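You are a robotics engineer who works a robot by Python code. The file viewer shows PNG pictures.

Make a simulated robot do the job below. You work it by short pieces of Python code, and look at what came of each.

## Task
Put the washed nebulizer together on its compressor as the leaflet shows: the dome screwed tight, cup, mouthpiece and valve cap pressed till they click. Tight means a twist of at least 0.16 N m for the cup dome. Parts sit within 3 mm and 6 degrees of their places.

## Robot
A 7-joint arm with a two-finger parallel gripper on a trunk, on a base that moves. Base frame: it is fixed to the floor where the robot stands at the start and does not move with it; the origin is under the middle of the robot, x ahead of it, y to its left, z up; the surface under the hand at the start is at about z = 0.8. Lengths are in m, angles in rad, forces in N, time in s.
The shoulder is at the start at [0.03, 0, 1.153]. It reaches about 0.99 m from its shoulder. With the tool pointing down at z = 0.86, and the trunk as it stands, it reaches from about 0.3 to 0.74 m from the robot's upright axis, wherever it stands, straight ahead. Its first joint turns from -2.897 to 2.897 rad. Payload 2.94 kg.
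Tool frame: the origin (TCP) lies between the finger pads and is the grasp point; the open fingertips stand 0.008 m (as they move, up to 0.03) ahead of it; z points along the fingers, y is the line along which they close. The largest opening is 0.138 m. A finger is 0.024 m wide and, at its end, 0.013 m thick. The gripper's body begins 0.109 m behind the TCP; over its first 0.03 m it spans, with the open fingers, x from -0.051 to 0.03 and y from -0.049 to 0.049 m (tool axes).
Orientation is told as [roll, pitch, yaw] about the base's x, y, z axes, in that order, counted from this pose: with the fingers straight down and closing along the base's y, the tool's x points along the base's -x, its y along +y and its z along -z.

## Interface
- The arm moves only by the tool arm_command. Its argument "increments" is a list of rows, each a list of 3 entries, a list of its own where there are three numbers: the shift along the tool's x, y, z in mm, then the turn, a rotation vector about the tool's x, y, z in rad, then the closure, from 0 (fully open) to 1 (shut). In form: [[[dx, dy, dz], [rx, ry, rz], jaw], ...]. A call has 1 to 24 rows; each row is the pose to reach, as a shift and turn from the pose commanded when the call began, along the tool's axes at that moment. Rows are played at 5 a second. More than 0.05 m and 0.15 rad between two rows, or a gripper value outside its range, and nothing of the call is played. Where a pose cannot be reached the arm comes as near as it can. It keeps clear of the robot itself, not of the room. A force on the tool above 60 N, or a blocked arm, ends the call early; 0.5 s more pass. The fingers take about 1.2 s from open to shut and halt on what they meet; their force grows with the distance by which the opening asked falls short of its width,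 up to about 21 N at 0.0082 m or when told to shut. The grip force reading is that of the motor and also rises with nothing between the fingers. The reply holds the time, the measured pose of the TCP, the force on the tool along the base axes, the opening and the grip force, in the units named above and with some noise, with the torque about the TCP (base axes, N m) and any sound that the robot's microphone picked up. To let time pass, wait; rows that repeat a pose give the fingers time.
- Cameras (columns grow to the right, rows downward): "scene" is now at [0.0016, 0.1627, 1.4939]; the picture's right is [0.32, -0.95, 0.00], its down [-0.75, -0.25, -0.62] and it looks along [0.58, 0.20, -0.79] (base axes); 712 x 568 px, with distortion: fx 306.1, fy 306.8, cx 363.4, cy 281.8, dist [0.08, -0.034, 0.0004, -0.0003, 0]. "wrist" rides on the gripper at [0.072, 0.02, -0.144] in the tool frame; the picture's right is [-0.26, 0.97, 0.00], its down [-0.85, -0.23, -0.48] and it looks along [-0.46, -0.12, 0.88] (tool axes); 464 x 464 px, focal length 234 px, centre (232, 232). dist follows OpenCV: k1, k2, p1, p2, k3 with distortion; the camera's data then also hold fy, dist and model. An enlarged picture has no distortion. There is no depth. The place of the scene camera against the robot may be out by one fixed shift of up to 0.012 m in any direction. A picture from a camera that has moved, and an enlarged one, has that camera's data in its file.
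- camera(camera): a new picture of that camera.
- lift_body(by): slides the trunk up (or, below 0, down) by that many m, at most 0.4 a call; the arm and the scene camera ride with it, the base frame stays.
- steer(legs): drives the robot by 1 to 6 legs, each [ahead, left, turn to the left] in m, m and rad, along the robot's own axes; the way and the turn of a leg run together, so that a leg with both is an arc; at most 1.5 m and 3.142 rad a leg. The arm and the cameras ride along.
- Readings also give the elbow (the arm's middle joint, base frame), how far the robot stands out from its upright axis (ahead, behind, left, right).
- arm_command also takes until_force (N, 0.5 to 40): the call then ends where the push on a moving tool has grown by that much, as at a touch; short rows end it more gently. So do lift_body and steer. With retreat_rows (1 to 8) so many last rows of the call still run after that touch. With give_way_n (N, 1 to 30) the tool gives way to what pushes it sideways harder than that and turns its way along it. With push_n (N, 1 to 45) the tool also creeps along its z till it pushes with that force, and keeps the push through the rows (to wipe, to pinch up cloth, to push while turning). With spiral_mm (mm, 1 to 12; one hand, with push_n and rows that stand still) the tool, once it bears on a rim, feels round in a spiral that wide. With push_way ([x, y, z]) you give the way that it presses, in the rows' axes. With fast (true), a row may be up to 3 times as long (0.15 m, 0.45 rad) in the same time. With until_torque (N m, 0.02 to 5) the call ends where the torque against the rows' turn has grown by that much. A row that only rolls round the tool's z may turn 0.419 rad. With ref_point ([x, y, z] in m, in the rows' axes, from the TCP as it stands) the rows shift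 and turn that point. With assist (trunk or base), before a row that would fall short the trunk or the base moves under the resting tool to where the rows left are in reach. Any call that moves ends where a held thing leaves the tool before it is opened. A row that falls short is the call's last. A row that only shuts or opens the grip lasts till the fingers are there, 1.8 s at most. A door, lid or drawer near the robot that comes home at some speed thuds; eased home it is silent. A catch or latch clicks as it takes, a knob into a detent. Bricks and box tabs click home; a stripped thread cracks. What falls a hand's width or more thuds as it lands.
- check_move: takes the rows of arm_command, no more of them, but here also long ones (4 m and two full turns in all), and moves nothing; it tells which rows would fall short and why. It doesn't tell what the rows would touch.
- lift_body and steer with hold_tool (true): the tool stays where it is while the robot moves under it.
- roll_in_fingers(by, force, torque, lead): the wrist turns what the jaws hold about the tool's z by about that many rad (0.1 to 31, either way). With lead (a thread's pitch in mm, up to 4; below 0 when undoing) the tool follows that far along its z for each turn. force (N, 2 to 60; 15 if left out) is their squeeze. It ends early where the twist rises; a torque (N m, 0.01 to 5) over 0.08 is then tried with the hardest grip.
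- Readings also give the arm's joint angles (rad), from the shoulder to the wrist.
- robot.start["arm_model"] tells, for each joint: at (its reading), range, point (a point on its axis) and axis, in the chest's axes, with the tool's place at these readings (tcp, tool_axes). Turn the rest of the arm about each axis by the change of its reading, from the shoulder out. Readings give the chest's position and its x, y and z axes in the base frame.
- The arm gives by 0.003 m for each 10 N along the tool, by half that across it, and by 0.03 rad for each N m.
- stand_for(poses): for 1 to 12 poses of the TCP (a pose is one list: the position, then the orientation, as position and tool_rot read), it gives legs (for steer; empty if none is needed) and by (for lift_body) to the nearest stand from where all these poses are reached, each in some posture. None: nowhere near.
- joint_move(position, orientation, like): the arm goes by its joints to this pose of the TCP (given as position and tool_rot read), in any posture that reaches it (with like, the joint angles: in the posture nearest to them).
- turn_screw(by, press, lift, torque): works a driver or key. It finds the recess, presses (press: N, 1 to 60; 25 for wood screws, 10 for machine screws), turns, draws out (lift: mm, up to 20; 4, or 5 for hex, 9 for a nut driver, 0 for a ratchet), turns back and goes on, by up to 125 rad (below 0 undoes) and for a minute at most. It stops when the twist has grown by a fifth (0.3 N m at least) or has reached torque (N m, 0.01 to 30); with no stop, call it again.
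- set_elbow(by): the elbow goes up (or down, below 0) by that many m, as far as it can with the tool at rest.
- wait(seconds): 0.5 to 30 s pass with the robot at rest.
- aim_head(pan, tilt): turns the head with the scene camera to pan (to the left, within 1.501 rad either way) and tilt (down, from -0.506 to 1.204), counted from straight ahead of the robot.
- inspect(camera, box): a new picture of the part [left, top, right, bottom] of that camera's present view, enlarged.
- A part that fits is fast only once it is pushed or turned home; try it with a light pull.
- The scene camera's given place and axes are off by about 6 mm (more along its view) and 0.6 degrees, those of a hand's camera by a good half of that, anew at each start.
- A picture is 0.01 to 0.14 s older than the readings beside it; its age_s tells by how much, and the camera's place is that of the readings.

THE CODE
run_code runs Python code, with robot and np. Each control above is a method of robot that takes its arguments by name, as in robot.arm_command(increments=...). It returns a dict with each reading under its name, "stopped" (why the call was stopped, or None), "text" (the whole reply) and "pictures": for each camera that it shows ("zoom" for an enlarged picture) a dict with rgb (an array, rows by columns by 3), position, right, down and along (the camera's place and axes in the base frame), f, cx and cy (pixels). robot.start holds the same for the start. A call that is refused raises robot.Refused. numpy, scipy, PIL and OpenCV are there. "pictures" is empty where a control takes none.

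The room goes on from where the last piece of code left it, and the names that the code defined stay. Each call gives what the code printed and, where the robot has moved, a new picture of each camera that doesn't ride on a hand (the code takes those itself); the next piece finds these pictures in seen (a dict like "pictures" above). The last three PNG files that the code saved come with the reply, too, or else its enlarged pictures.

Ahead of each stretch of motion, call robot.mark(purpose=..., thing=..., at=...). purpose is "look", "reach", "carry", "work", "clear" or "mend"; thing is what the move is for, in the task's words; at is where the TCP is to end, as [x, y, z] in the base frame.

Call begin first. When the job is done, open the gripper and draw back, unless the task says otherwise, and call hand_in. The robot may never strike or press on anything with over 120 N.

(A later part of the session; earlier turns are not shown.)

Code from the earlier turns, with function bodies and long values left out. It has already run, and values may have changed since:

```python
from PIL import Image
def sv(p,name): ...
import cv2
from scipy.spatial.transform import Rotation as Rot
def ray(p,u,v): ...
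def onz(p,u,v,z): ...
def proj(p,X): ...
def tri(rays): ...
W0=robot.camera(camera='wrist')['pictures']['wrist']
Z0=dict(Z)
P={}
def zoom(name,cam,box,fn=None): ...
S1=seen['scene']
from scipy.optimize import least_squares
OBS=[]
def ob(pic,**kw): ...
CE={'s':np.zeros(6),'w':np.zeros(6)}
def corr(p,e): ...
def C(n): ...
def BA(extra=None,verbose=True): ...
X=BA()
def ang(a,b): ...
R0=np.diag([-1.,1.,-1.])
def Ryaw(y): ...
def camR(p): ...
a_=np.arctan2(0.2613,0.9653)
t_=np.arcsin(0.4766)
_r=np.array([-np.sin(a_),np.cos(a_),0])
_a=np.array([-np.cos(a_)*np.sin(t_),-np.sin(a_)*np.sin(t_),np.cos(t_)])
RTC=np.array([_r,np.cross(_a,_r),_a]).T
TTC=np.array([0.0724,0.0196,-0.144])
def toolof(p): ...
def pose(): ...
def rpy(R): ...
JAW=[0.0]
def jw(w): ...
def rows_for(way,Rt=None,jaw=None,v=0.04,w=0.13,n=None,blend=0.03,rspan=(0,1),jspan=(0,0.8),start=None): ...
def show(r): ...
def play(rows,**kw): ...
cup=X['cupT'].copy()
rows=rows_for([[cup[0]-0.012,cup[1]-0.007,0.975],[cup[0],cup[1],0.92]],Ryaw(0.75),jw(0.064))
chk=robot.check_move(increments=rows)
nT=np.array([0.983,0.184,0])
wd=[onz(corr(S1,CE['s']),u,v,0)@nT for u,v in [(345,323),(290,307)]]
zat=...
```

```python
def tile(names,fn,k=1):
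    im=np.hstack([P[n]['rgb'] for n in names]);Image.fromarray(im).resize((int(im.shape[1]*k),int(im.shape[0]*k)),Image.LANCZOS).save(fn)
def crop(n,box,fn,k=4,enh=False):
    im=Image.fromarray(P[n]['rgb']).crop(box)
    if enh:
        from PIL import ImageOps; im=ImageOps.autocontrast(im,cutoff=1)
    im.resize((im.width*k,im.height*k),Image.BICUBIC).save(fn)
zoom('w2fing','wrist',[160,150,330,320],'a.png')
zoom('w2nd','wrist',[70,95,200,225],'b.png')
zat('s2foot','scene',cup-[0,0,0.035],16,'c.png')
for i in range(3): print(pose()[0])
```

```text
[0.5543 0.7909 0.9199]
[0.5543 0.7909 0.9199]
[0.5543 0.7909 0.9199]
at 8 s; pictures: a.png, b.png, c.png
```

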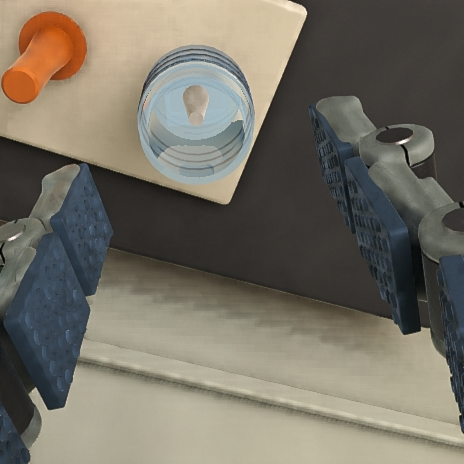

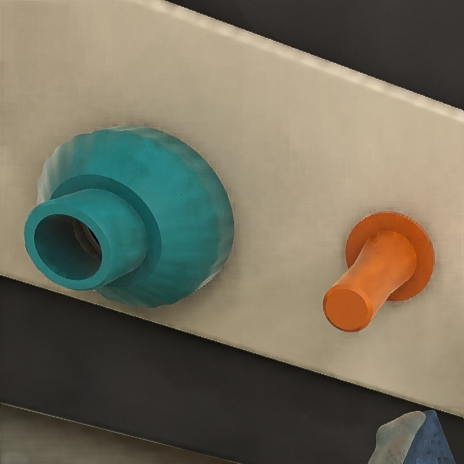

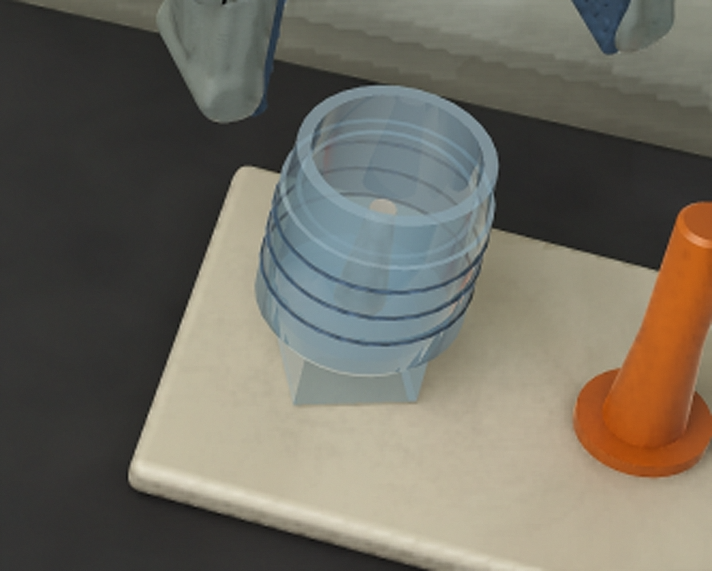

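```python
ob('w2cup',cupT=(225,256),jet=(225,240))
ob('w2nd',domeT=(68,246),nozT=(346,310))
ob('s2foot',cupT=(397.5,156),cfL=(293,405.5),cfR=(418,403),jet=(383,209))
ob('s2cup',nozT=(415,324),domeT=(568,362))
X=BA()
for n,a,b in [('s2foot',(293,405.5),(418,403)),('w1cup',(303,112),(231,151)),('s0parts',(128,307),(184,301))]:
    A=onz(C(n),*a,0.807);B=onz(C(n),*b,0.807);print(n,ang(A,B),np.linalg.norm(A-B))
p,R=pose()
# pad corners in tool frame
def intool(n,uv,axis,val):
    p,R=toolof(P[n]);o,d=ray(C(n),*uv);o=R.T@(o-p);d=R.T@d;return o+d*(val-o[axis])/d[axis]
for uv in [(87,163),(113,232),(95,293),(58,230)]: print('L',intool('w2fing',uv,1,-0.032))
for uv in [(308,107),(321,176),(350,228),(343,163)]: print('R',intool('w2fing',uv,0,0.012),intool('w2fing',uv,0,-0.012))
# rim radius
for uv in [(108,256),(343,256),(225,372),(225,139)]: print(onz(C('w2cup'),*uv,X['cupT'][2])-X['cupT'])
def circ(n,c,r,col=(255,0,0),im=None,axis=None):
    im=P[n]['rgb'].copy() if im is None else im;q=C(n)
    for t in np.linspace(0,2*np.pi,40,endpoint=False):
        u=proj(q,np.array(c)+r*np.array([np.cos(t),np.sin(t),0]));cv2.circle(im,(int(round(u[0]*16)),int(round(u[1]*16))),12,col,-1,cv2.LINE_AA,4)
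    return im
im=circ('w2cup',X['cupT'],0.0195);Image.fromarray(im).resize((928,928),Image.BICUBIC).save('a.png')
```

```text
rms 0.5912288857939284 max 2.597571193706347
{'s': array([-0.0032,  0.003 , -0.0037, -0.0021,  0.0011, -0.0018]), 'w': array([-0.0041,  0.0022,  0.0012, -0.0037,  0.0025,  0.004 ])} [0.0019 0.0035 0.0027 0.0028 0.0021 0.0004 0.0017 0.0021 0.0029 0.0022
 0.0023 0.0017]
btn [0.3214 0.5364 0.8501] [0.0013 0.0017 0.0034]
capT [ 0.3848 -0.0781  0.8167] [0.0017 0.0016 0.0036]
cfL [0.5411 0.7918 0.8104] [0.0012 0.0018 0.0035]
cfR [0.5533 0.7711 0.8108] [0.0013 0.0019 0.0035]
cupT [0.5553 0.7871 0.8673] [0.0012 0.0018 0.0034]
domeT [0.5899 0.6644 0.8559] [0.0013 0.0018 0.0033]
hole [0.3801 0.5599 0.8798] [0.0013 0.0017 0.0034]
jet [0.5576 0.7881 0.8516] [0.0012 0.0018 0.0034]
mpT [0.587  0.5972 0.8719] [0.0016 0.0019 0.0034]
nozT [0.5702 0.7315 0.8641] [0.0012 0.0018 0.0034]
sFL [0.3952 0.5839 0.8911] [0.0013 0.0017 0.0034]
sFR [0.4047 0.5448 0.8909] [0.0014 0.0017 0.0034]
sNL [0.3563 0.5753 0.891 ] [0.0013 0.0017 0.0034]
sNR [0.3657 0.5358 0.8909] [0.0014 0.0017 0.0034]
spout [0.5318 0.5786 0.8513] [0.0015 0.0019 0.0034]
tc [ 0.2544 -0.3265  0.8031] [0.0025 0.0036 0.0055]
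vFL [0.3985 0.6791 0.8801] [0.0012 0.0017 0.0034]
vFR [0.4102 0.6304 0.8797] [0.0013 0.0018 0.0034]
vNL [0.3161 0.6601 0.8794] [0.0012 0.0017 0.0034]
vNR [0.3276 0.6113 0.879 ] [0.0012 0.0017 0.0034]
big ('s0parts', 'cupT', array([114., 189.])) [-2.5485  0.859 ]
big ('w0tc', 'tc', array([ 29., 273.])) [-1.1741  2.5976]
s2foot 0.5412737978046813 0.02448933887059121
w1cup 0.5779372636745146 0.024251777109683795
s0parts 0.48858938990221645 0.02409477804376842
L [ 0.0114 -0.032   0.0191]
L [-0.011  -0.032   0.0185]
L [-0.0089 -0.032  -0.0153]
L [ 0.0128 -0.032  -0.0213]
R [0.012  0.0298 0.0166] [-0.012   0.0358  0.0818]
R [ 0.012   0.0259 -0.0247] [-0.012   0.0303  0.0238]
R [ 0.012   0.027  -0.0472] [-0.012   0.0318 -0.0079]
R [ 0.012   0.0311 -0.0212] [-0.012   0.0377  0.0287]
[ 0.0085 -0.0167  0.    ]
[-0.0089  0.0167  0.    ]
[0.018  0.0093 0.    ]
[-0.0169 -0.0088  0.    ]
at 8 s; pictures: a.png
```

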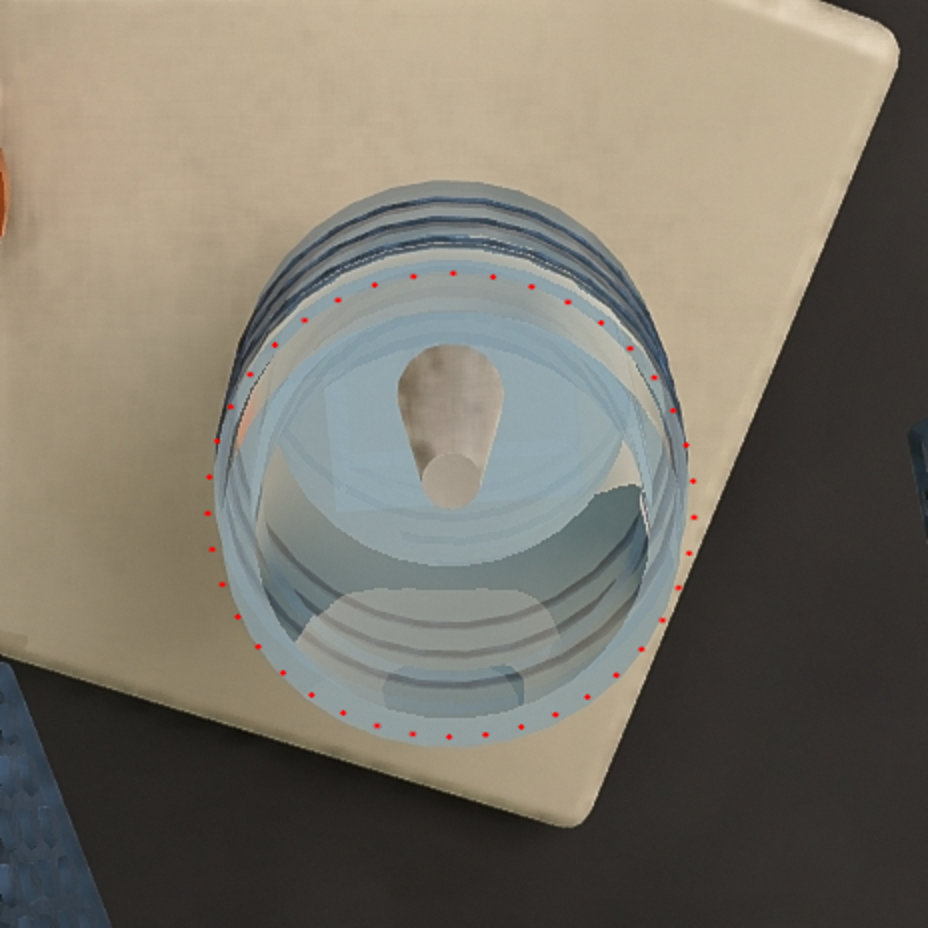

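```python
OBS[:]=[o for o in OBS if not (o[0]=='w2cup' and o[1]=='cupT')]
ob('w2cup',cupT=(225,262));X=BA(verbose=False);print(X['cupT'],X['jet'],CE)
cup=np.array([0.5572,0.7882,0.862])
robot.mark(purpose='reach',thing='cup',at=cup.tolist())
rows=rows_for([[cup[0],cup[1],0.895],cup],Ryaw(0.75),v=0.02)
rows.append([rows[-1][0],rows[-1][1],1.0])
r=play(rows)
P['w3']=robot.camera(camera='wrist')['pictures']['wrist'];sv(P['w3'],'a.png')
zat('w3cup','wrist',cup-[0,0,0.01],60,'b.png')
zat('s3cup','scene',cup+[0,-0.02,0.0],35,'c.png')
```

```text
[0.5561 0.7878 0.8665] [0.5572 0.7883 0.8518] {'s': array([-0.0036,  0.003 , -0.0038, -0.0021,  0.0012, -0.0019]), 'w': array([-0.0039,  0.0019,  0.0011, -0.0038,  0.0026,  0.004 ])}
time: 10.9 | position: [0.5577, 0.7877, 0.8624] | tool_rot: [0.005, -0.001, 0.753] | ft_force: [0.3, 0.5, -0.6] | moment: [0.01, 0.0, 0.01] | width: 0.0388 | finger_force: 21.0 | joint angles: [-0.195, 1.161, 0.131, 0.899, -0.129, 1.089, -0.264] | joints allow a turn about the tool's z of: [3.665, -2.967] | chest position: [-0.0771, 0.501, 1.1541] | stopped: None
  pose [0.5574 0.7885 0.8624] [ 0.0047 -0.0026  0.7537]
at 11 s; pictures: scene, a.png, b.png, c.png
```

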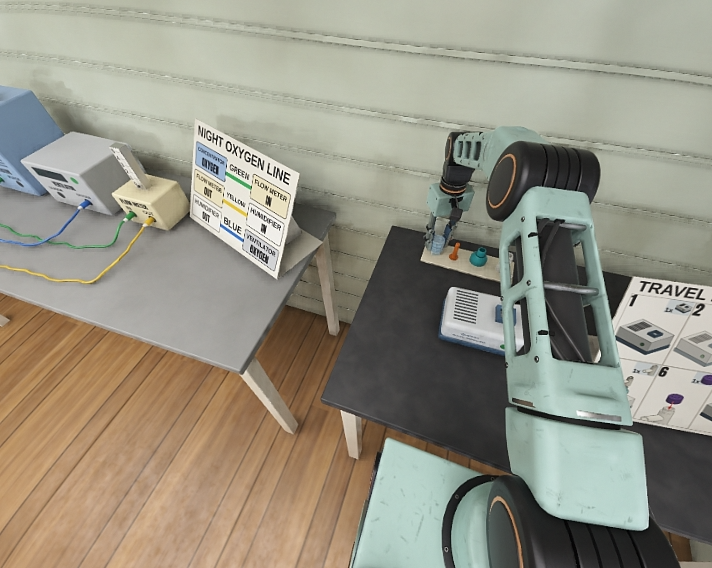

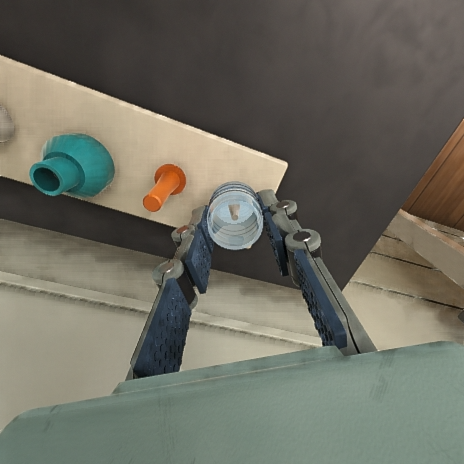

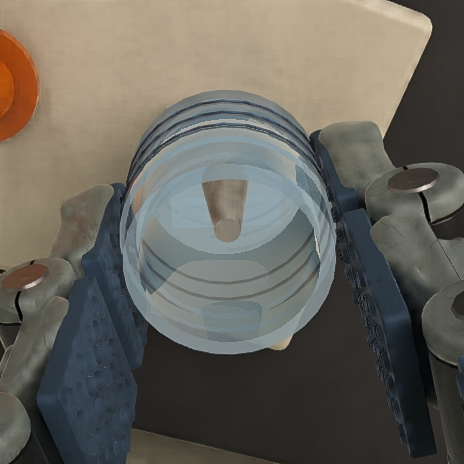

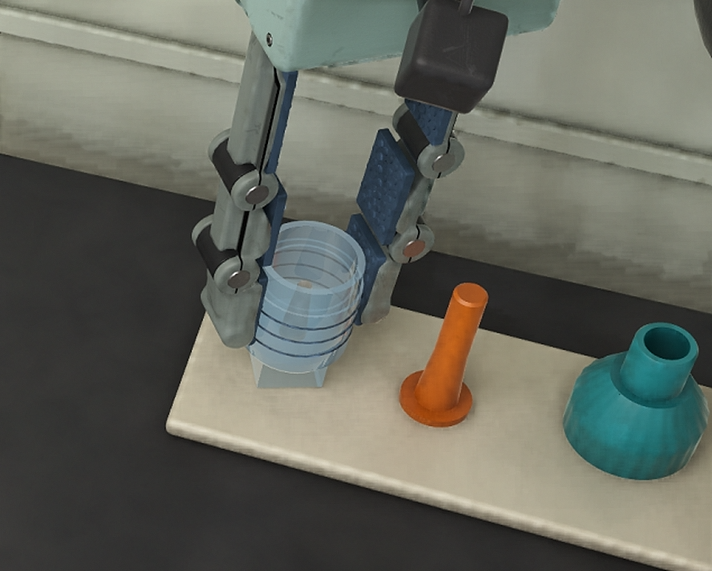

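```python
zoom('w3nd','wrist',[25,95,195,265])
print('jet',intool('w3cup',(228,229),2,0.0106),'rim',intool('w3cup',(228,252),2,-0.004))
A=onz(C('s3cup'),256,388,0.81);B=onz(C('s3cup'),322,387,0.81);print(ang(A,B),A,B)
sock=np.mean([X[k] for k in ('sFL','sFR','sNL','sNR')],0);print(sock)
yawS=0.233;yawP=0.7537-(0.54-yawS)
robot.mark(purpose='carry',thing='cup',at=[sock[0],sock[1],0.932])
rows=rows_for([[cup[0],cup[1],0.975],[sock[0]+0.005,sock[1]+0.005,1.0],[sock[0],sock[1],0.975]],Ryaw(yawP),rspan=(0.15,0.9),v=0.035,blend=0.045)
r=play(rows)
P['w4']=robot.camera(camera='wrist')['pictures']['wrist'];tile(['w4','w3nd'],'a.png')
zat('w4sock','wrist',sock+[0,0,0.03],55);zat('w4vent','wrist',(X['vNL']+X['vFR'])/2,62);tile(['w4sock','w4vent'],'b.png',2)
zat('s4sock','scene',sock+[0,0,0.03],35,'c.png')
```

```text
jet [ 0.0008 -0.001   0.0106] rim [ 0.0032 -0.0006 -0.004 ]
0.5348642741524613 [0.5424 0.791  0.81  ] [0.5549 0.7699 0.81  ]
[0.3803 0.5602 0.8911]
time: 14.1 | position: [0.3805, 0.5614, 0.9737] | tool_rot: [0.002, 0.004, 0.449] | ft_force: [-0.8, -0.9, -0.3] | moment: [0.0, -0.05, 0.0] | width: 0.0388 | finger_force: 21.2 | joint angles: [0.103, 0.38, 0.054, 1.998, -0.028, 0.766, -0.293] | joints allow a turn about the tool's z of: [4.189, -3.665] | chest position: [-0.077, 0.501, 1.1541] | stopped: None
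  pose [0.3796 0.56   0.9732] [0.001  0.0043 0.4447]
at 14 s; pictures: scene, a.png, b.png, c.png
```

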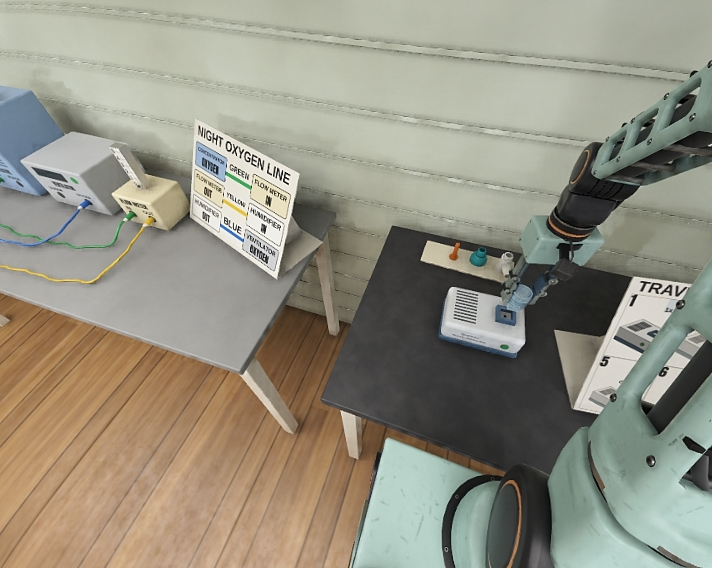

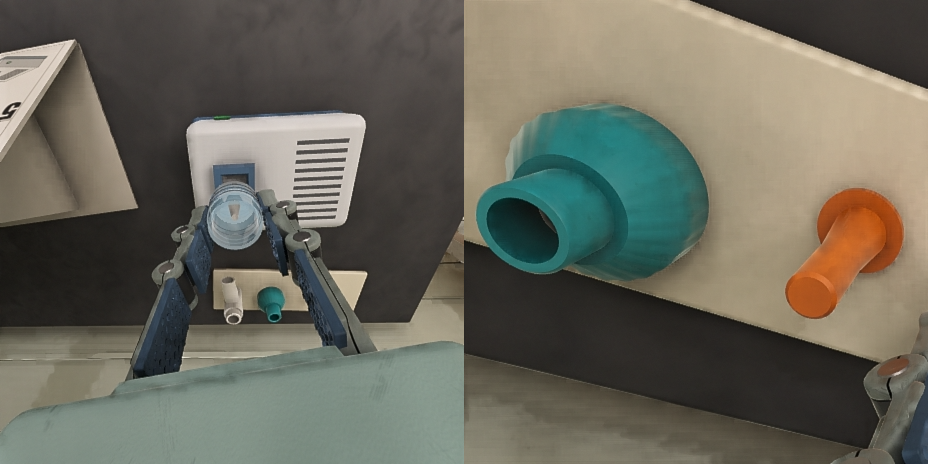

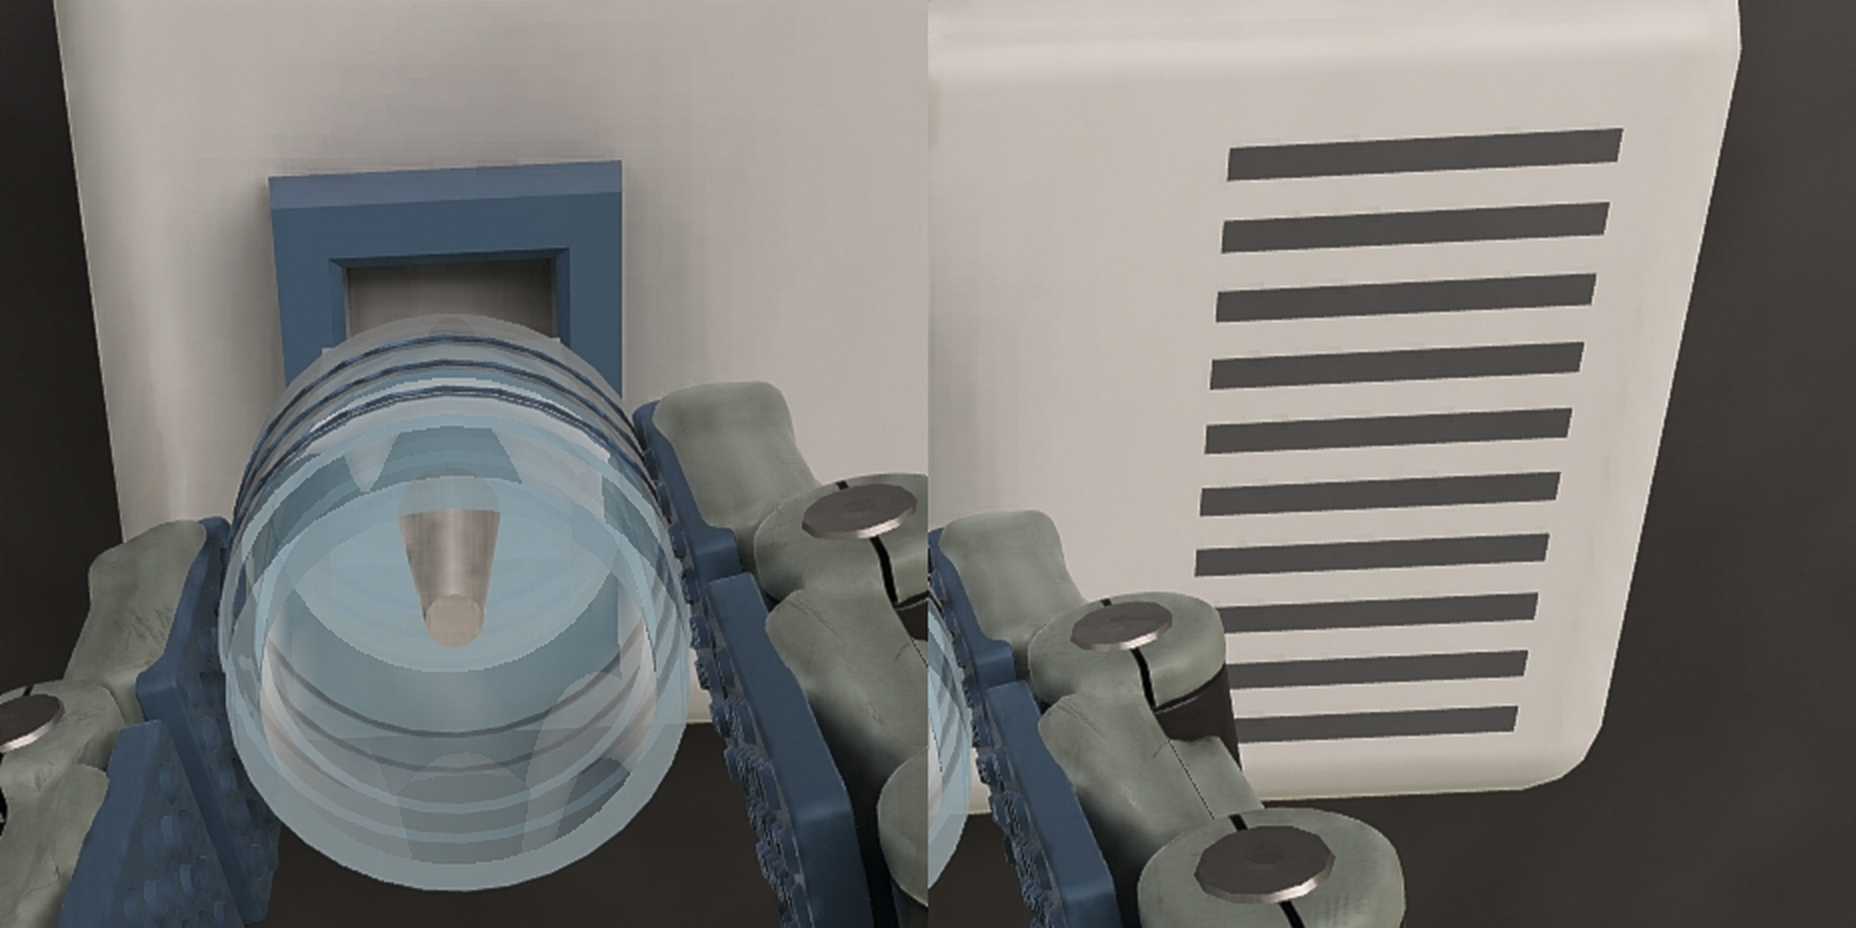

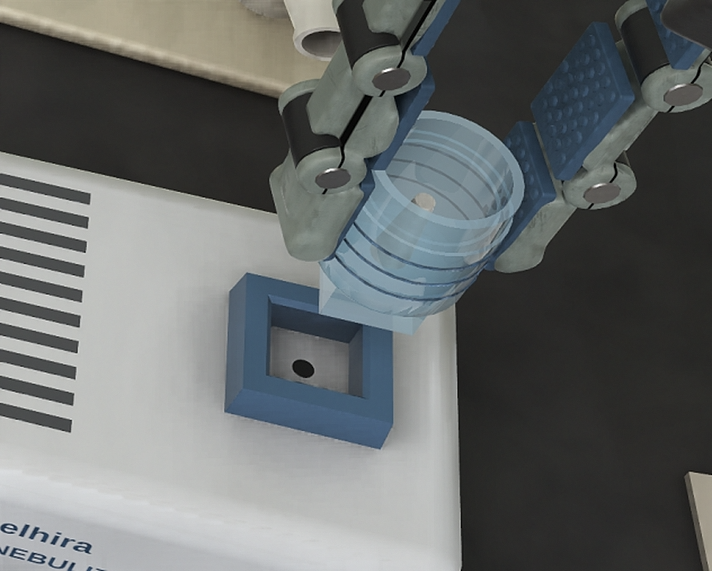

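```python
ob('w4sock',sNR=(135.3,104.3),sNL=(310.3,95.3),f4R=(160.8,173.8),f4L=(279.8,168.8),jet4=(227,310.5))
ob('w4vent',vNL=(347.3,63.8),vNR=(150.8,73.8),vFL=(292.8,365.3))
ob('s4sock',sFL=(246,273),sNL=(243,389),sNR=(393,423),hole=(303,368.5),f4L=(319,314),f4R=(413,335),jet4=(425,202),vNR=(71,432))
ob('w3nd',domeT=(59,227.5),nozT=(346,297.5))
X=BA()
sock=np.mean([X[k] for k in ('sFL','sFR','sNL','sNR')],0);print('sock',sock)
p,R=pose();zf=p[2]-(0.8624-X['cfL'][2])
for n,a,b,c,d in [('w4sock',(279.8,168.8),(160.8,173.8),(310.3,95.3),(135.3,104.3)),('s4sock',(319,314),(413,335),(243,389),(393,423))]:
    A=onz(C(n),*a,zf);B=onz(C(n),*b,zf);Cc=onz(C(n),*c,sock[2]);D=onz(C(n),*d,sock[2])
    f=np.array([np.cos(yawS),np.sin(yawS),0])
    print(n,'foot',(A+B)/2+0.012*f,ang(A,B),np.linalg.norm(A-B),'sock',(Cc+D)/2+0.0202*f,ang(Cc,D),np.linalg.norm(Cc-D))
print(np.linalg.norm(onz(C('w4sock'),165,130,sock[2])-onz(C('w4sock'),285,124,sock[2])),np.linalg.norm(onz(C('w4sock'),171.5,133.5,sock[2]-.002)-onz(C('w4sock'),278,128,sock[2]-.002)))
```

```text
rms 0.6519894227591024 max 3.0818884459611984
{'s': array([-0.0045,  0.0021, -0.003 , -0.0042,  0.0013, -0.002 ]), 'w': array([-0.0027,  0.0025,  0.0011, -0.0003,  0.0015,  0.0046])} [0.0017 0.003  0.0026 0.0024 0.0018 0.0003 0.0014 0.0021 0.0029 0.0018
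 0.002  0.0012]
btn [0.3207 0.5373 0.8494] [0.0013 0.0014 0.0033]
capT [ 0.3836 -0.0767  0.8171] [0.0015 0.0013 0.0035]
cfL [0.5405 0.7927 0.8089] [0.0011 0.0015 0.0034]
cfR [0.5526 0.772  0.8093] [0.0012 0.0015 0.0034]
cupT [0.556  0.7886 0.8647] [0.0011 0.0015 0.0034]
domeT [0.5888 0.6652 0.8549] [0.0013 0.0015 0.0033]
f4L [0.3648 0.5684 0.9212] [0.0013 0.0014 0.0033]
f4R [0.37   0.5448 0.9216] [0.0013 0.0014 0.0034]
hole [0.3794 0.5609 0.8787] [0.0012 0.0014 0.0033]
jet [0.557  0.7891 0.8501] [0.0011 0.0015 0.0034]
jet4 [0.3797 0.5596 0.9615] [0.0015 0.0014 0.0034]
mpT [0.5862 0.598  0.8707] [0.0015 0.0016 0.0034]
nozT [0.5696 0.7325 0.8626] [0.0011 0.0015 0.0034]
sFL [0.3946 0.5849 0.89  ] [0.0012 0.0014 0.0033]
sFR [0.404  0.5457 0.8901] [0.0013 0.0014 0.0033]
sNL [0.3555 0.5758 0.8903] [0.0012 0.0014 0.0033]
sNR [0.3648 0.5367 0.8901] [0.0012 0.0014 0.0033]
spout [0.531  0.5795 0.8502] [0.0014 0.0015 0.0033]
tc [ 0.2534 -0.3248  0.804 ] [0.0023 0.0033 0.0055]
vFL [0.3985 0.6802 0.8784] [0.0011 0.0014 0.0033]
vFR [0.4096 0.6314 0.8786] [0.0012 0.0014 0.0033]
vNL [0.3156 0.6612 0.8784] [0.0011 0.0013 0.0033]
vNR [0.3268 0.6123 0.8783] [0.0011 0.0014 0.0033]
big ('w1sock', 'sNL', array([286., 144.])) [-3.0819  0.0301]
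big ('w0tc', 'tc', array([ 29., 273.])) [-1.2358  2.9963]
big ('w2nd', 'domeT', array([ 68., 246.])) [ 2.2111 -0.9803]
big ('w2nd', 'nozT', array([346., 310.])) [ 2.3829 -0.2834]
big ('w3nd', 'domeT', array([ 59. , 227.5])) [-0.6638  2.0997]
sock [0.3798 0.5608 0.8901]
w4sock foot [0.3796 0.5595 0.9197] 0.21906835974827 0.024504029196685612 sock [0.3797 0.5608 0.8901] 0.22714397171391748 0.04002756942120351
s4sock foot [0.3805 0.5591 0.9197] 0.23580006997851494 0.02426766657775789 sock [0.3796 0.561  0.8901] 0.23898878041448945 0.039907911374542464
0.027804384550634727 0.024940264666126363
at 14 s; pictures: none, as the robot has not moved
```

```python
tx=np.array([0.3797,0.5612])
rows=rows_for([[*tx,0.955],[*tx,0.928]],Ryaw(0.450),v=0.005,rspan=(0,0.4),blend=0.004)
r=play(rows,until_force=8)
zat('w5sock','wrist',sock+[0,0,0.02],55,'b.png')
zat('s5sock','scene',sock+[0,0,0.02],30,'c.png')
```

```text
time: 17.4 | position: [0.3797, 0.5609, 0.9319] | tool_rot: [0.002, -0.003, 0.447] | ft_force: [-1.9, -1.5, 0.5] | moment: [0.04, 0.05, 0.02] | width: 0.0388 | finger_force: 20.7 | joint angles: [0.099, 0.461, 0.052, 2.025, -0.031, 0.654, -0.29] | joints allow a turn about the tool's z of: [4.189, -3.665] | chest position: [-0.0773, 0.5009, 1.154] | heard: snap | stopped in row 12: the force on the tool changed by as much as was asked; the commanded pose now lies on the row's line, as far along as the tool got | stopped: stopped in row 12: the force on the tool changed by as much as was asked; the commanded pose now lies on the row's line, as far along as the tool got
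  pose [0.3816 0.5621 0.9318] [ 0.0044 -0.0032  0.4463]
at 17 s; pictures: scene, b.png, c.png
```

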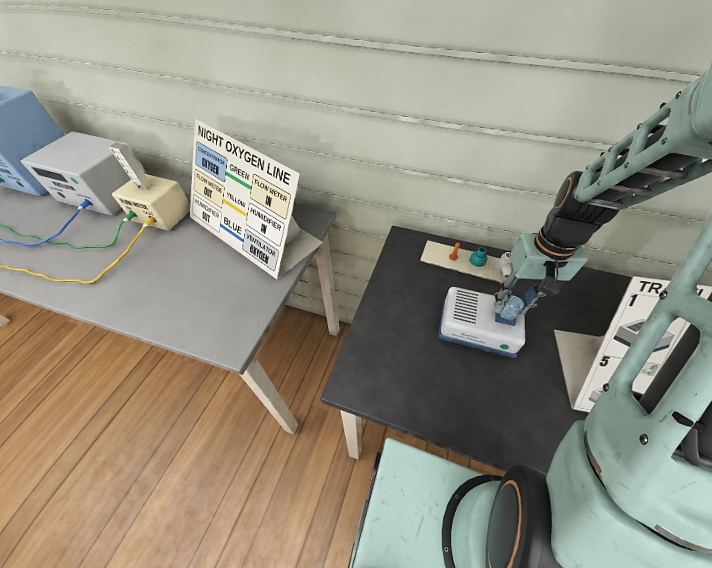

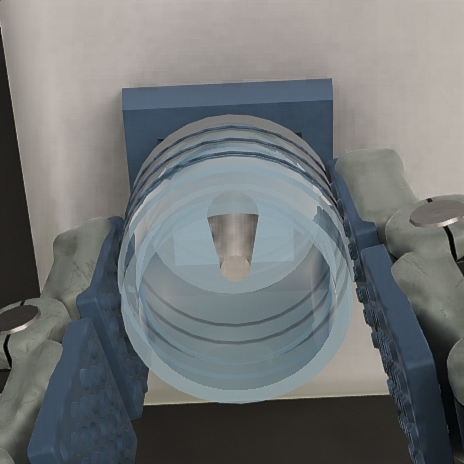

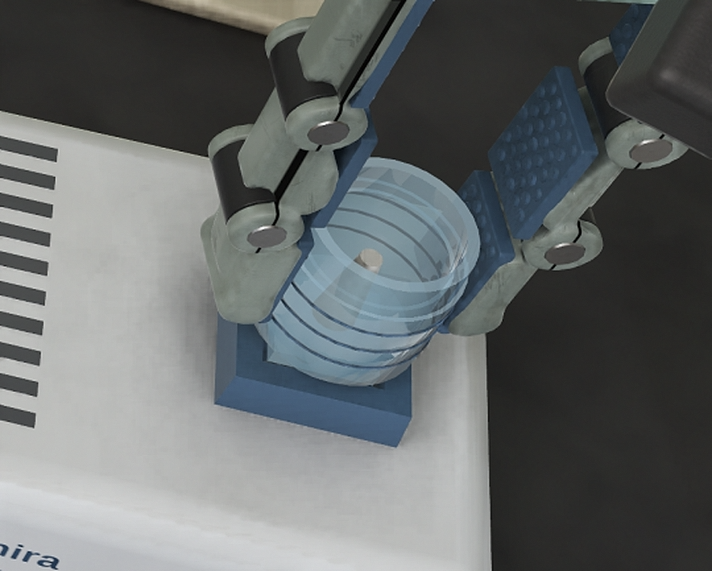

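```python
f=np.array([np.cos(yawS),np.sin(yawS),0])
Cc=onz(C('w5sock'),332,102,sock[2]);D=onz(C('w5sock'),123,112.5,sock[2]);print((Cc+D)/2+0.0202*f,np.linalg.norm(Cc-D))
robot.mark(purpose='work',thing='cup',at=[*tx,0.931])
r=play([[[0,0,1.5],[0,0,0],1],[[0,0,3.5],[0,0,0],1]])
r=play([[[0,0,-2.5],[0,0,0],1],[[0,0,-4.7],[0,0,0],1]])
zat('s6sock','scene',sock+[0,0,0.02],30,'c.png')
```

```text
[0.3822 0.562  0.8901] 0.040042641665745705
time: 18.0 | position: [0.3796, 0.5609, 0.9319] | tool_rot: [0.002, -0.003, 0.447] | ft_force: [-4.1, -1.8, 10.9] | moment: [0.21, 0.22, 0.02] | width: 0.0388 | finger_force: 20.5 | joint angles: [0.099, 0.464, 0.052, 2.023, -0.033, 0.654, -0.288] | joints allow a turn about the tool's z of: [4.189, -3.665] | chest position: [-0.0787, 0.4981, 1.1537] | stopped: None
  pose [0.3815 0.5622 0.9319] [ 0.0034 -0.0034  0.4462]
time: 18.7 | position: [0.3796, 0.5609, 0.932] | tool_rot: [0.0, -0.003, 0.447] | ft_force: [-1.2, -0.8, -2.8] | moment: [0.11, 0.05, 0.01] | width: 0.0388 | finger_force: 21.0 | joint angles: [0.099, 0.459, 0.052, 2.028, -0.031, 0.653, -0.29] | joints allow a turn about the tool's z of: [4.189, -3.665] | chest position: [-0.0774, 0.4997, 1.1526] | stopped: None
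  pose [0.3815 0.5623 0.9318] [ 0.0033 -0.004   0.4464]
at 19 s; pictures: scene, c.png
```

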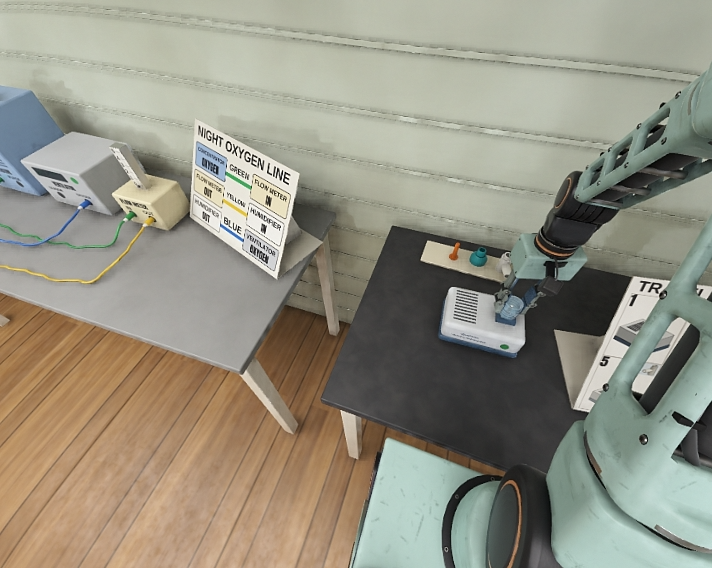

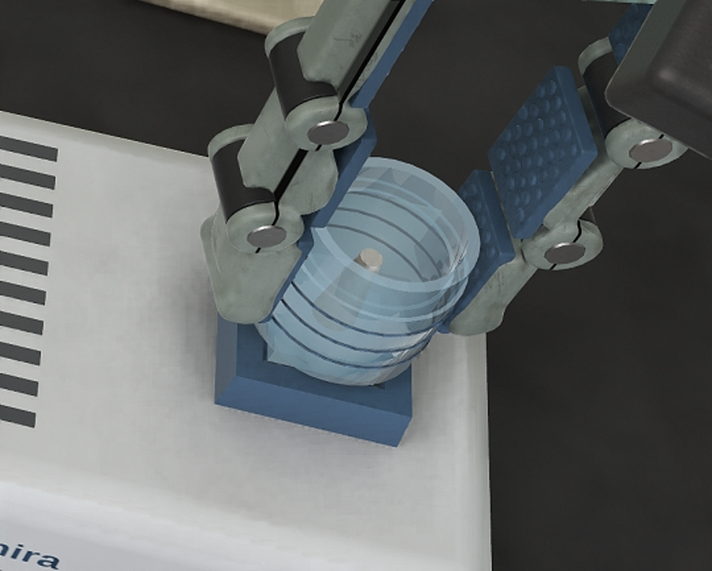

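```python
import re
ST={}
def key(n): return re.match(r'[sw]\d+',n).group(0)
def C(n): return corr(P[n],CE[n[0]]+ST.get(key(n),0))
def Cn(n): return corr(P[n],CE[n[0]])
def intool(n,uv,axis,val):
    p,R=toolof(P[n]);o,d=ray(Cn(n),*uv);o=R.T@(o-p);d=R.T@d;return o+d*(val-o[axis])/d[axis]
def BA(extra=None,verbose=True):
    names=sorted({k for _,k,_ in OBS if sum(1 for o in OBS if o[1]==k)>1})
    oo=[o for o in OBS if o[1] in names];keys=sorted({key(o[0]) for o in oo});nk=len(keys)
    X0=[tri([ray(C(p),*uv) for p,k,uv in OBS if k==n])[0] for n in names]
    sg=np.concatenate([[0.0009]*3+[0.0012]*3 if k[0]=='w' else [0.0004]*3+[0.0005]*3 for k in keys])
    def res(x):
        e={'s':x[:6],'w':x[6:12]};st=dict(zip(keys,x[12:12+6*nk].reshape(-1,6)));X=dict(zip(names,x[12+6*nk:].reshape(-1,3)))
        cp={p:corr(P[p],e[p[0]]+st[key(p)]) for p in {o[0] for o in oo}}
        out=[(proj(cp[p],X[k])-uv)/np.hypot(0.8,0.0001*cp[p]['f']/np.linalg.norm(X[k]-cp[p]['position'])) for p,k,uv in oo]
        out+= [x[:3]/0.008,x[3:6]/0.008,x[6:9]/0.003,x[9:12]/0.005,x[12:12+6*nk]/sg]
        if extra: out.append(extra(X,e))
        return np.concatenate(out)
    s=least_squares(res,np.r_[CE['s'],CE['w'],np.ravel([ST.get(k,np.zeros(6)) for k in keys]),np.ravel(X0)],x_scale=0.001,loss='soft_l1',max_nfev=15)
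    CE['s']=s.x[:6];CE['w']=s.x[6:12];ST.update(zip(keys,s.x[12:12+6*nk].reshape(-1,6)))
    X=dict(zip(names,s.x[12+6*nk:].reshape(-1,3)))
    print('rms',np.sqrt(np.mean(s.fun**2)),CE)
    if verbose:
        for n in names: print(n,X[n])
    for i,o in enumerate(oo):
        if np.abs(s.fun[2*i:2*i+2]).max()>2.5: print('big',o,s.fun[2*i:2*i+2])
    return X
def ex(X,e):
    # the held cup's jet lies on the plane between the fingers
    p,R=toolof(P['w4sock']);o,d=ray(corr(P['w4sock'],e['w']),227,310.5);o=R.T@(o-p);d=R.T@d;q=o+d*(0.012-o[2])/d[2]
    return np.array([q[1]/0.0003])
ob('w5sock',sNL=(332,102),sNR=(123,112.5))
X=BA(ex);print(ST)
print('tips',intool('w4sock',(112,259),0,0.0114),intool('w4sock',(318,203),0,0.0114), intool('w4sock',(112,259),1,-0.0204),intool('w4sock',(318,203),1,0.0204))
def onaxis(n,uv,xy):
    o,d=ray(C(n),*uv);t=((np.array(xy)[:2]-o[:2])@d[:2])/(d[:2]@d[:2]);return o+t*d
j=X['jet4'];print('jet',onaxis('w4sock',(227,310.5),j),'cone base',onaxis('w4sock',(224,258),j),'rim',onaxis('w4sock',(227,334),j))
print('noz base',tri([ray(C('w2nd'),390,256),ray(C('s2cup'),388,401),ray(C('w1cup'),95,202)]))
print('noz r',np.linalg.norm(onz(C('w2nd'),346,250,0.812)-onz(C('w2nd'),434,262,0.812))/2)
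```

```text
rms 0.581539043622784 {'s': array([-0.0047,  0.0024, -0.0033, -0.0033,  0.0009, -0.0021]), 'w': array([-0.0028,  0.0016,  0.0008, -0.0031,  0.0043,  0.0027])}
btn [0.3204 0.5378 0.85  ]
capT [ 0.3868 -0.0781  0.8116]
cfL [0.54   0.7933 0.81  ]
cfR [0.5521 0.7725 0.8104]
cupT [0.555  0.7889 0.8661]
domeT [0.5886 0.6659 0.8555]
f4L [0.3641 0.569  0.9226]
f4R [0.3694 0.5455 0.923 ]
hole [0.379  0.5614 0.8796]
jet [0.5562 0.7895 0.8514]
jet4 [0.3787 0.5601 0.963 ]
mpT [0.5858 0.5986 0.8715]
nozT [0.569  0.7329 0.8637]
sFL [0.3942 0.5853 0.8909]
sFR [0.4036 0.5462 0.8907]
sNL [0.3552 0.5763 0.8909]
sNR [0.3643 0.5374 0.8911]
spout [0.5307 0.5801 0.8509]
tc [ 0.2548 -0.3267  0.8005]
vFL [0.3977 0.6805 0.8795]
vFR [0.4091 0.6318 0.8795]
vNL [0.3151 0.6615 0.8792]
vNR [0.3264 0.6127 0.8791]
big ('w1sock', 'sNL', array([286., 144.])) [-3.6783  0.4226]
{'s0': array([-0.0001,  0.0001,  0.    , -0.    , -0.0001,  0.0001]), 's1': array([ 0.    ,  0.0001,  0.    , -0.0001,  0.0001,  0.    ]), 's2': array([-0., -0., -0.,  0., -0., -0.]), 's4': array([ 0.    , -0.0001, -0.    ,  0.0001,  0.0001, -0.0001]), 'w0': array([ 0.0002,  0.0007, -0.0002, -0.0004, -0.    , -0.0007]), 'w1': array([-0.0005, -0.0003,  0.0004,  0.0003, -0.0002,  0.0014]), 'w2': array([ 0.0002, -0.0001,  0.0007,  0.    , -0.    ,  0.0005]), 'w3': array([-0.0001,  0.0006,  0.    , -0.0001, -0.    , -0.0005]), 'w4': array([ 0.0003,  0.0001, -0.0001, -0.0003,  0.0006, -0.    ]), 'w5': array([-0.0002, -0.0019, -0.0008,  0.0003, -0.0001, -0.0001])}
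tips [ 0.0114 -0.0182  0.0205] [0.0114 0.0197 0.0219] [ 0.0075 -0.0204  0.0312] [-0.0009  0.0204  0.0558]
jet [0.3787 0.5602 0.9632] cone base [0.3788 0.56   0.939 ] rim [0.3787 0.5601 0.9723]
noz base (array([0.5677, 0.7328, 0.8127]), [np.float64(8.831062470494343e-05), np.float64(0.0006590966947593885), np.float64(0.0006339556594561639)])
noz r 0.013030448380568549
at 19 s; pictures: none, as the robot has not moved
```

```python
LAST=[r]
def pose():
    p,R=toolof(robot.camera(camera='wrist')['pictures']['wrist'])
    r=LAST[0];R2=Rot.from_euler('xyz',r['tool_rot']).as_matrix()@R0
    return (p+np.array(r['position']))/2,Rot.from_matrix([R,R2]).mean().as_matrix()
def play(rows,**kw):
    r=robot.arm_command(increments=rows,**kw);JAW[0]=rows[-1][2];LAST[0]=r;show(r);return r
noz=np.array([0.5686,0.7329,0.877])
robot.mark(purpose='clear',thing='cup',at=[*tx,0.932])
r=play([[[0,0,0.8],[0,0,0],jw(0.056)]])
robot.mark(purpose='reach',thing='nebulizer nozzle',at=noz.tolist())
rows=rows_for([[*tx,1.005],[noz[0],noz[1],0.975],[noz[0],noz[1],0.908]],Ryaw(0.45),jw(0.03),jspan=(0.3,0.8),v=0.038,blend=0.04)
r=play(rows)
P['w7']=robot.camera(camera='wrist')['pictures']['wrist']
zat('w7noz','wrist',noz-[0,0,0.015],42);tile(['w7','w7noz'],'a.png',2)
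zat('s7noz','scene',noz-[0,0,0.015],25,'b.png')
zat('s7cup','scene',sock+[0,0,0.025],25,'c.png')
```

```text
time: 19.5 | position: [0.38, 0.5612, 0.9322] | tool_rot: [-0.006, -0.005, 0.447] | ft_force: [-0.8, -0.4, 0.2] | moment: [0.02, -0.02, 0.03] | width: 0.0559 | finger_force: 0.0 | joint angles: [0.089, 0.459, 0.047, 2.028, -0.04, 0.649, -0.278] | joints allow a turn about the tool's z of: [4.189, -3.665] | chest position: [-0.0775, 0.4998, 1.1528] | stopped: None
  pose [0.3807 0.5609 0.9321] [-0.0059 -0.0045  0.4456]
time: 22.4 | position: [0.5676, 0.7354, 0.9091] | tool_rot: [0.001, -0.001, 0.453] | ft_force: [-1.0, 0.2, 0.3] | moment: [0.01, 0.01, 0.02] | width: 0.0296 | finger_force: 0.1 | joint angles: [-0.14, 1.042, 0.068, 0.99, -0.065, 1.112, -0.065] | joints allow a turn about the tool's z of: [3.491, -3.316] | chest position: [-0.0776, 0.4998, 1.1528] | stopped: None
  pose [0.5676 0.7353 0.9095] [ 0.001  -0.0011  0.4525]
at 22 s; pictures: scene, a.png, b.png, c.png
```

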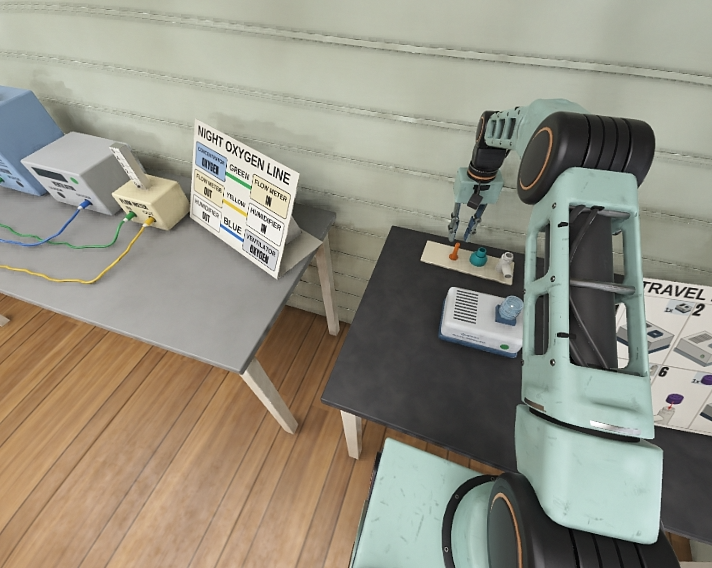

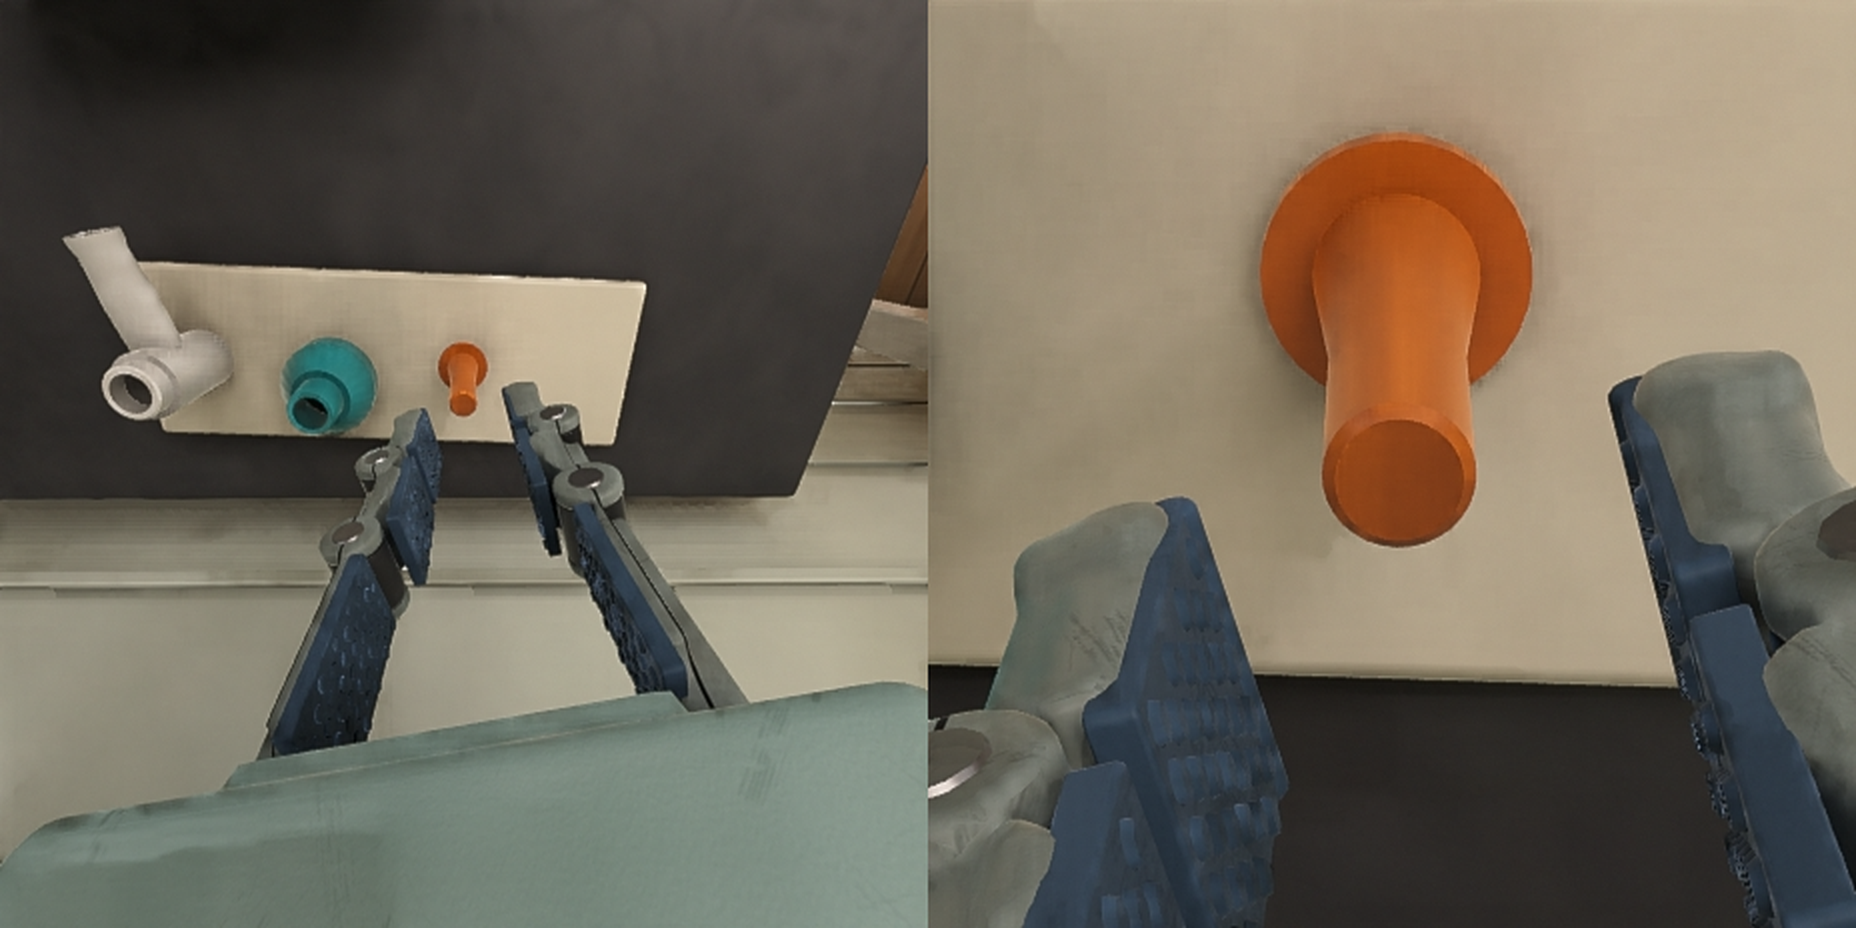

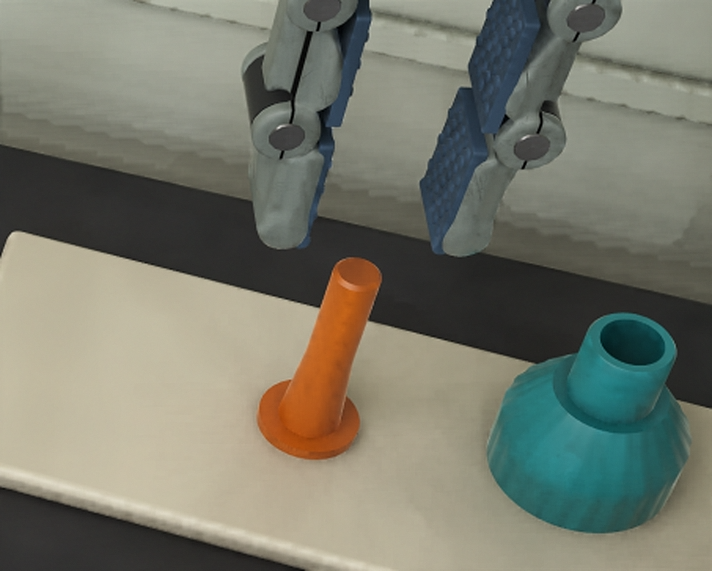

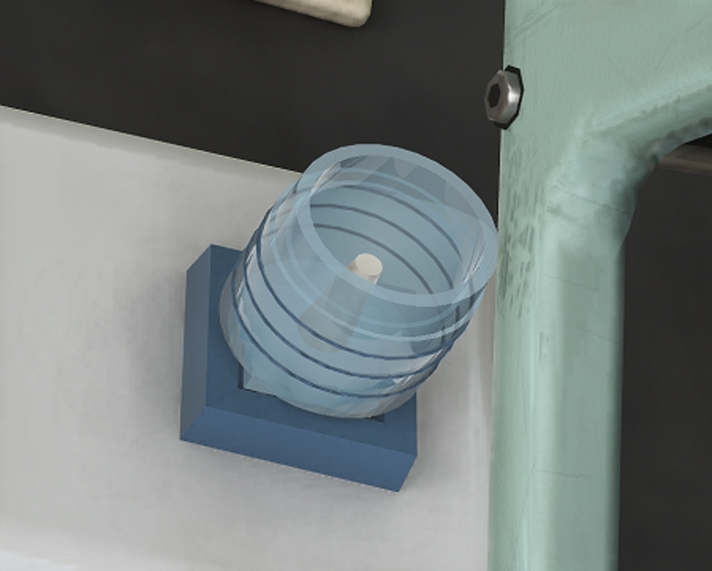

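```python
zat('w7mp','wrist',(X['mpT']+X['spout'])/2+[0,0.005,-0.01],58);zat('w7dome','wrist',X['domeT']-[0,0,0.02],38);tile(['w7mp','w7dome'],'a.png',2)
ob('w7noz',nozT=(235.3,240.3),nozB=(234,136.5),tipR=(132,251),tipRf=(179.5,391))
ob('s7noz',nozT=(357,273),nozB=(309,415),domeT=(632,342),tipR=(434,251),tipRf=(420,184))
ob('s7cup',sFL=(212,245),sNL=(208,407),sNR=(417,455))
ob('w2nd',nozB=(390,256))
X=BA(ex,False)
p,R=toolof(P['w7noz'])
for k in ('nozT','nozB','tipR','tipRf','domeT'): print(k,X[k],R.T@(X[k]-p))
print(intool('w7noz',(132,251),1,-0.0148),intool('w7noz',(179.5,391),1,-0.0148),intool('w7noz',(340.5,196),0,0.0114))
print(intool('w7noz',(235.3,240.3),2,p[2]-X['nozT'][2]),intool('w7noz',(234,136.5),2,p[2]-X['nozB'][2]))
sock=np.mean([X[k] for k in ('sFL','sFR','sNL','sNR')],0);print('sock',sock,'rim',onaxis('s7cup',(396,225),sock),'jet',onaxis('s7cup',(368,265),sock))
```

```text
rms 0.5711597871749973 {'s': array([-0.0045,  0.002 , -0.0031, -0.0036,  0.0006, -0.0021]), 'w': array([-0.0029,  0.0017,  0.0011, -0.0032,  0.005 ,  0.0026])}
big ('w1sock', 'sNL', array([286., 144.])) [-4.0927  0.409 ]
nozT [0.5694 0.7332 0.8636] [-0.0007 -0.0025  0.0463]
nozB [0.5683 0.733  0.8123] [ 0.0005 -0.0022  0.0976]
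tipR [0.5668 0.7175 0.8815] [ 0.0085 -0.0155  0.0284]
tipRf [0.588  0.7279 0.8814] [-0.0151 -0.0154  0.0284]
domeT [0.589  0.6663 0.8553] [ 0.0109 -0.0713  0.0545]
[ 0.0094 -0.0148  0.0247] [-0.0141 -0.0148  0.0255] [0.0114 0.0152 0.0196]
[-0.0011 -0.0026  0.0463] [-0.0001 -0.0023  0.0976]
sock [0.3795 0.5614 0.8909] rim [0.3796 0.5616 0.9346] jet [0.3796 0.5617 0.9207]
at 22 s; pictures: a.png
```

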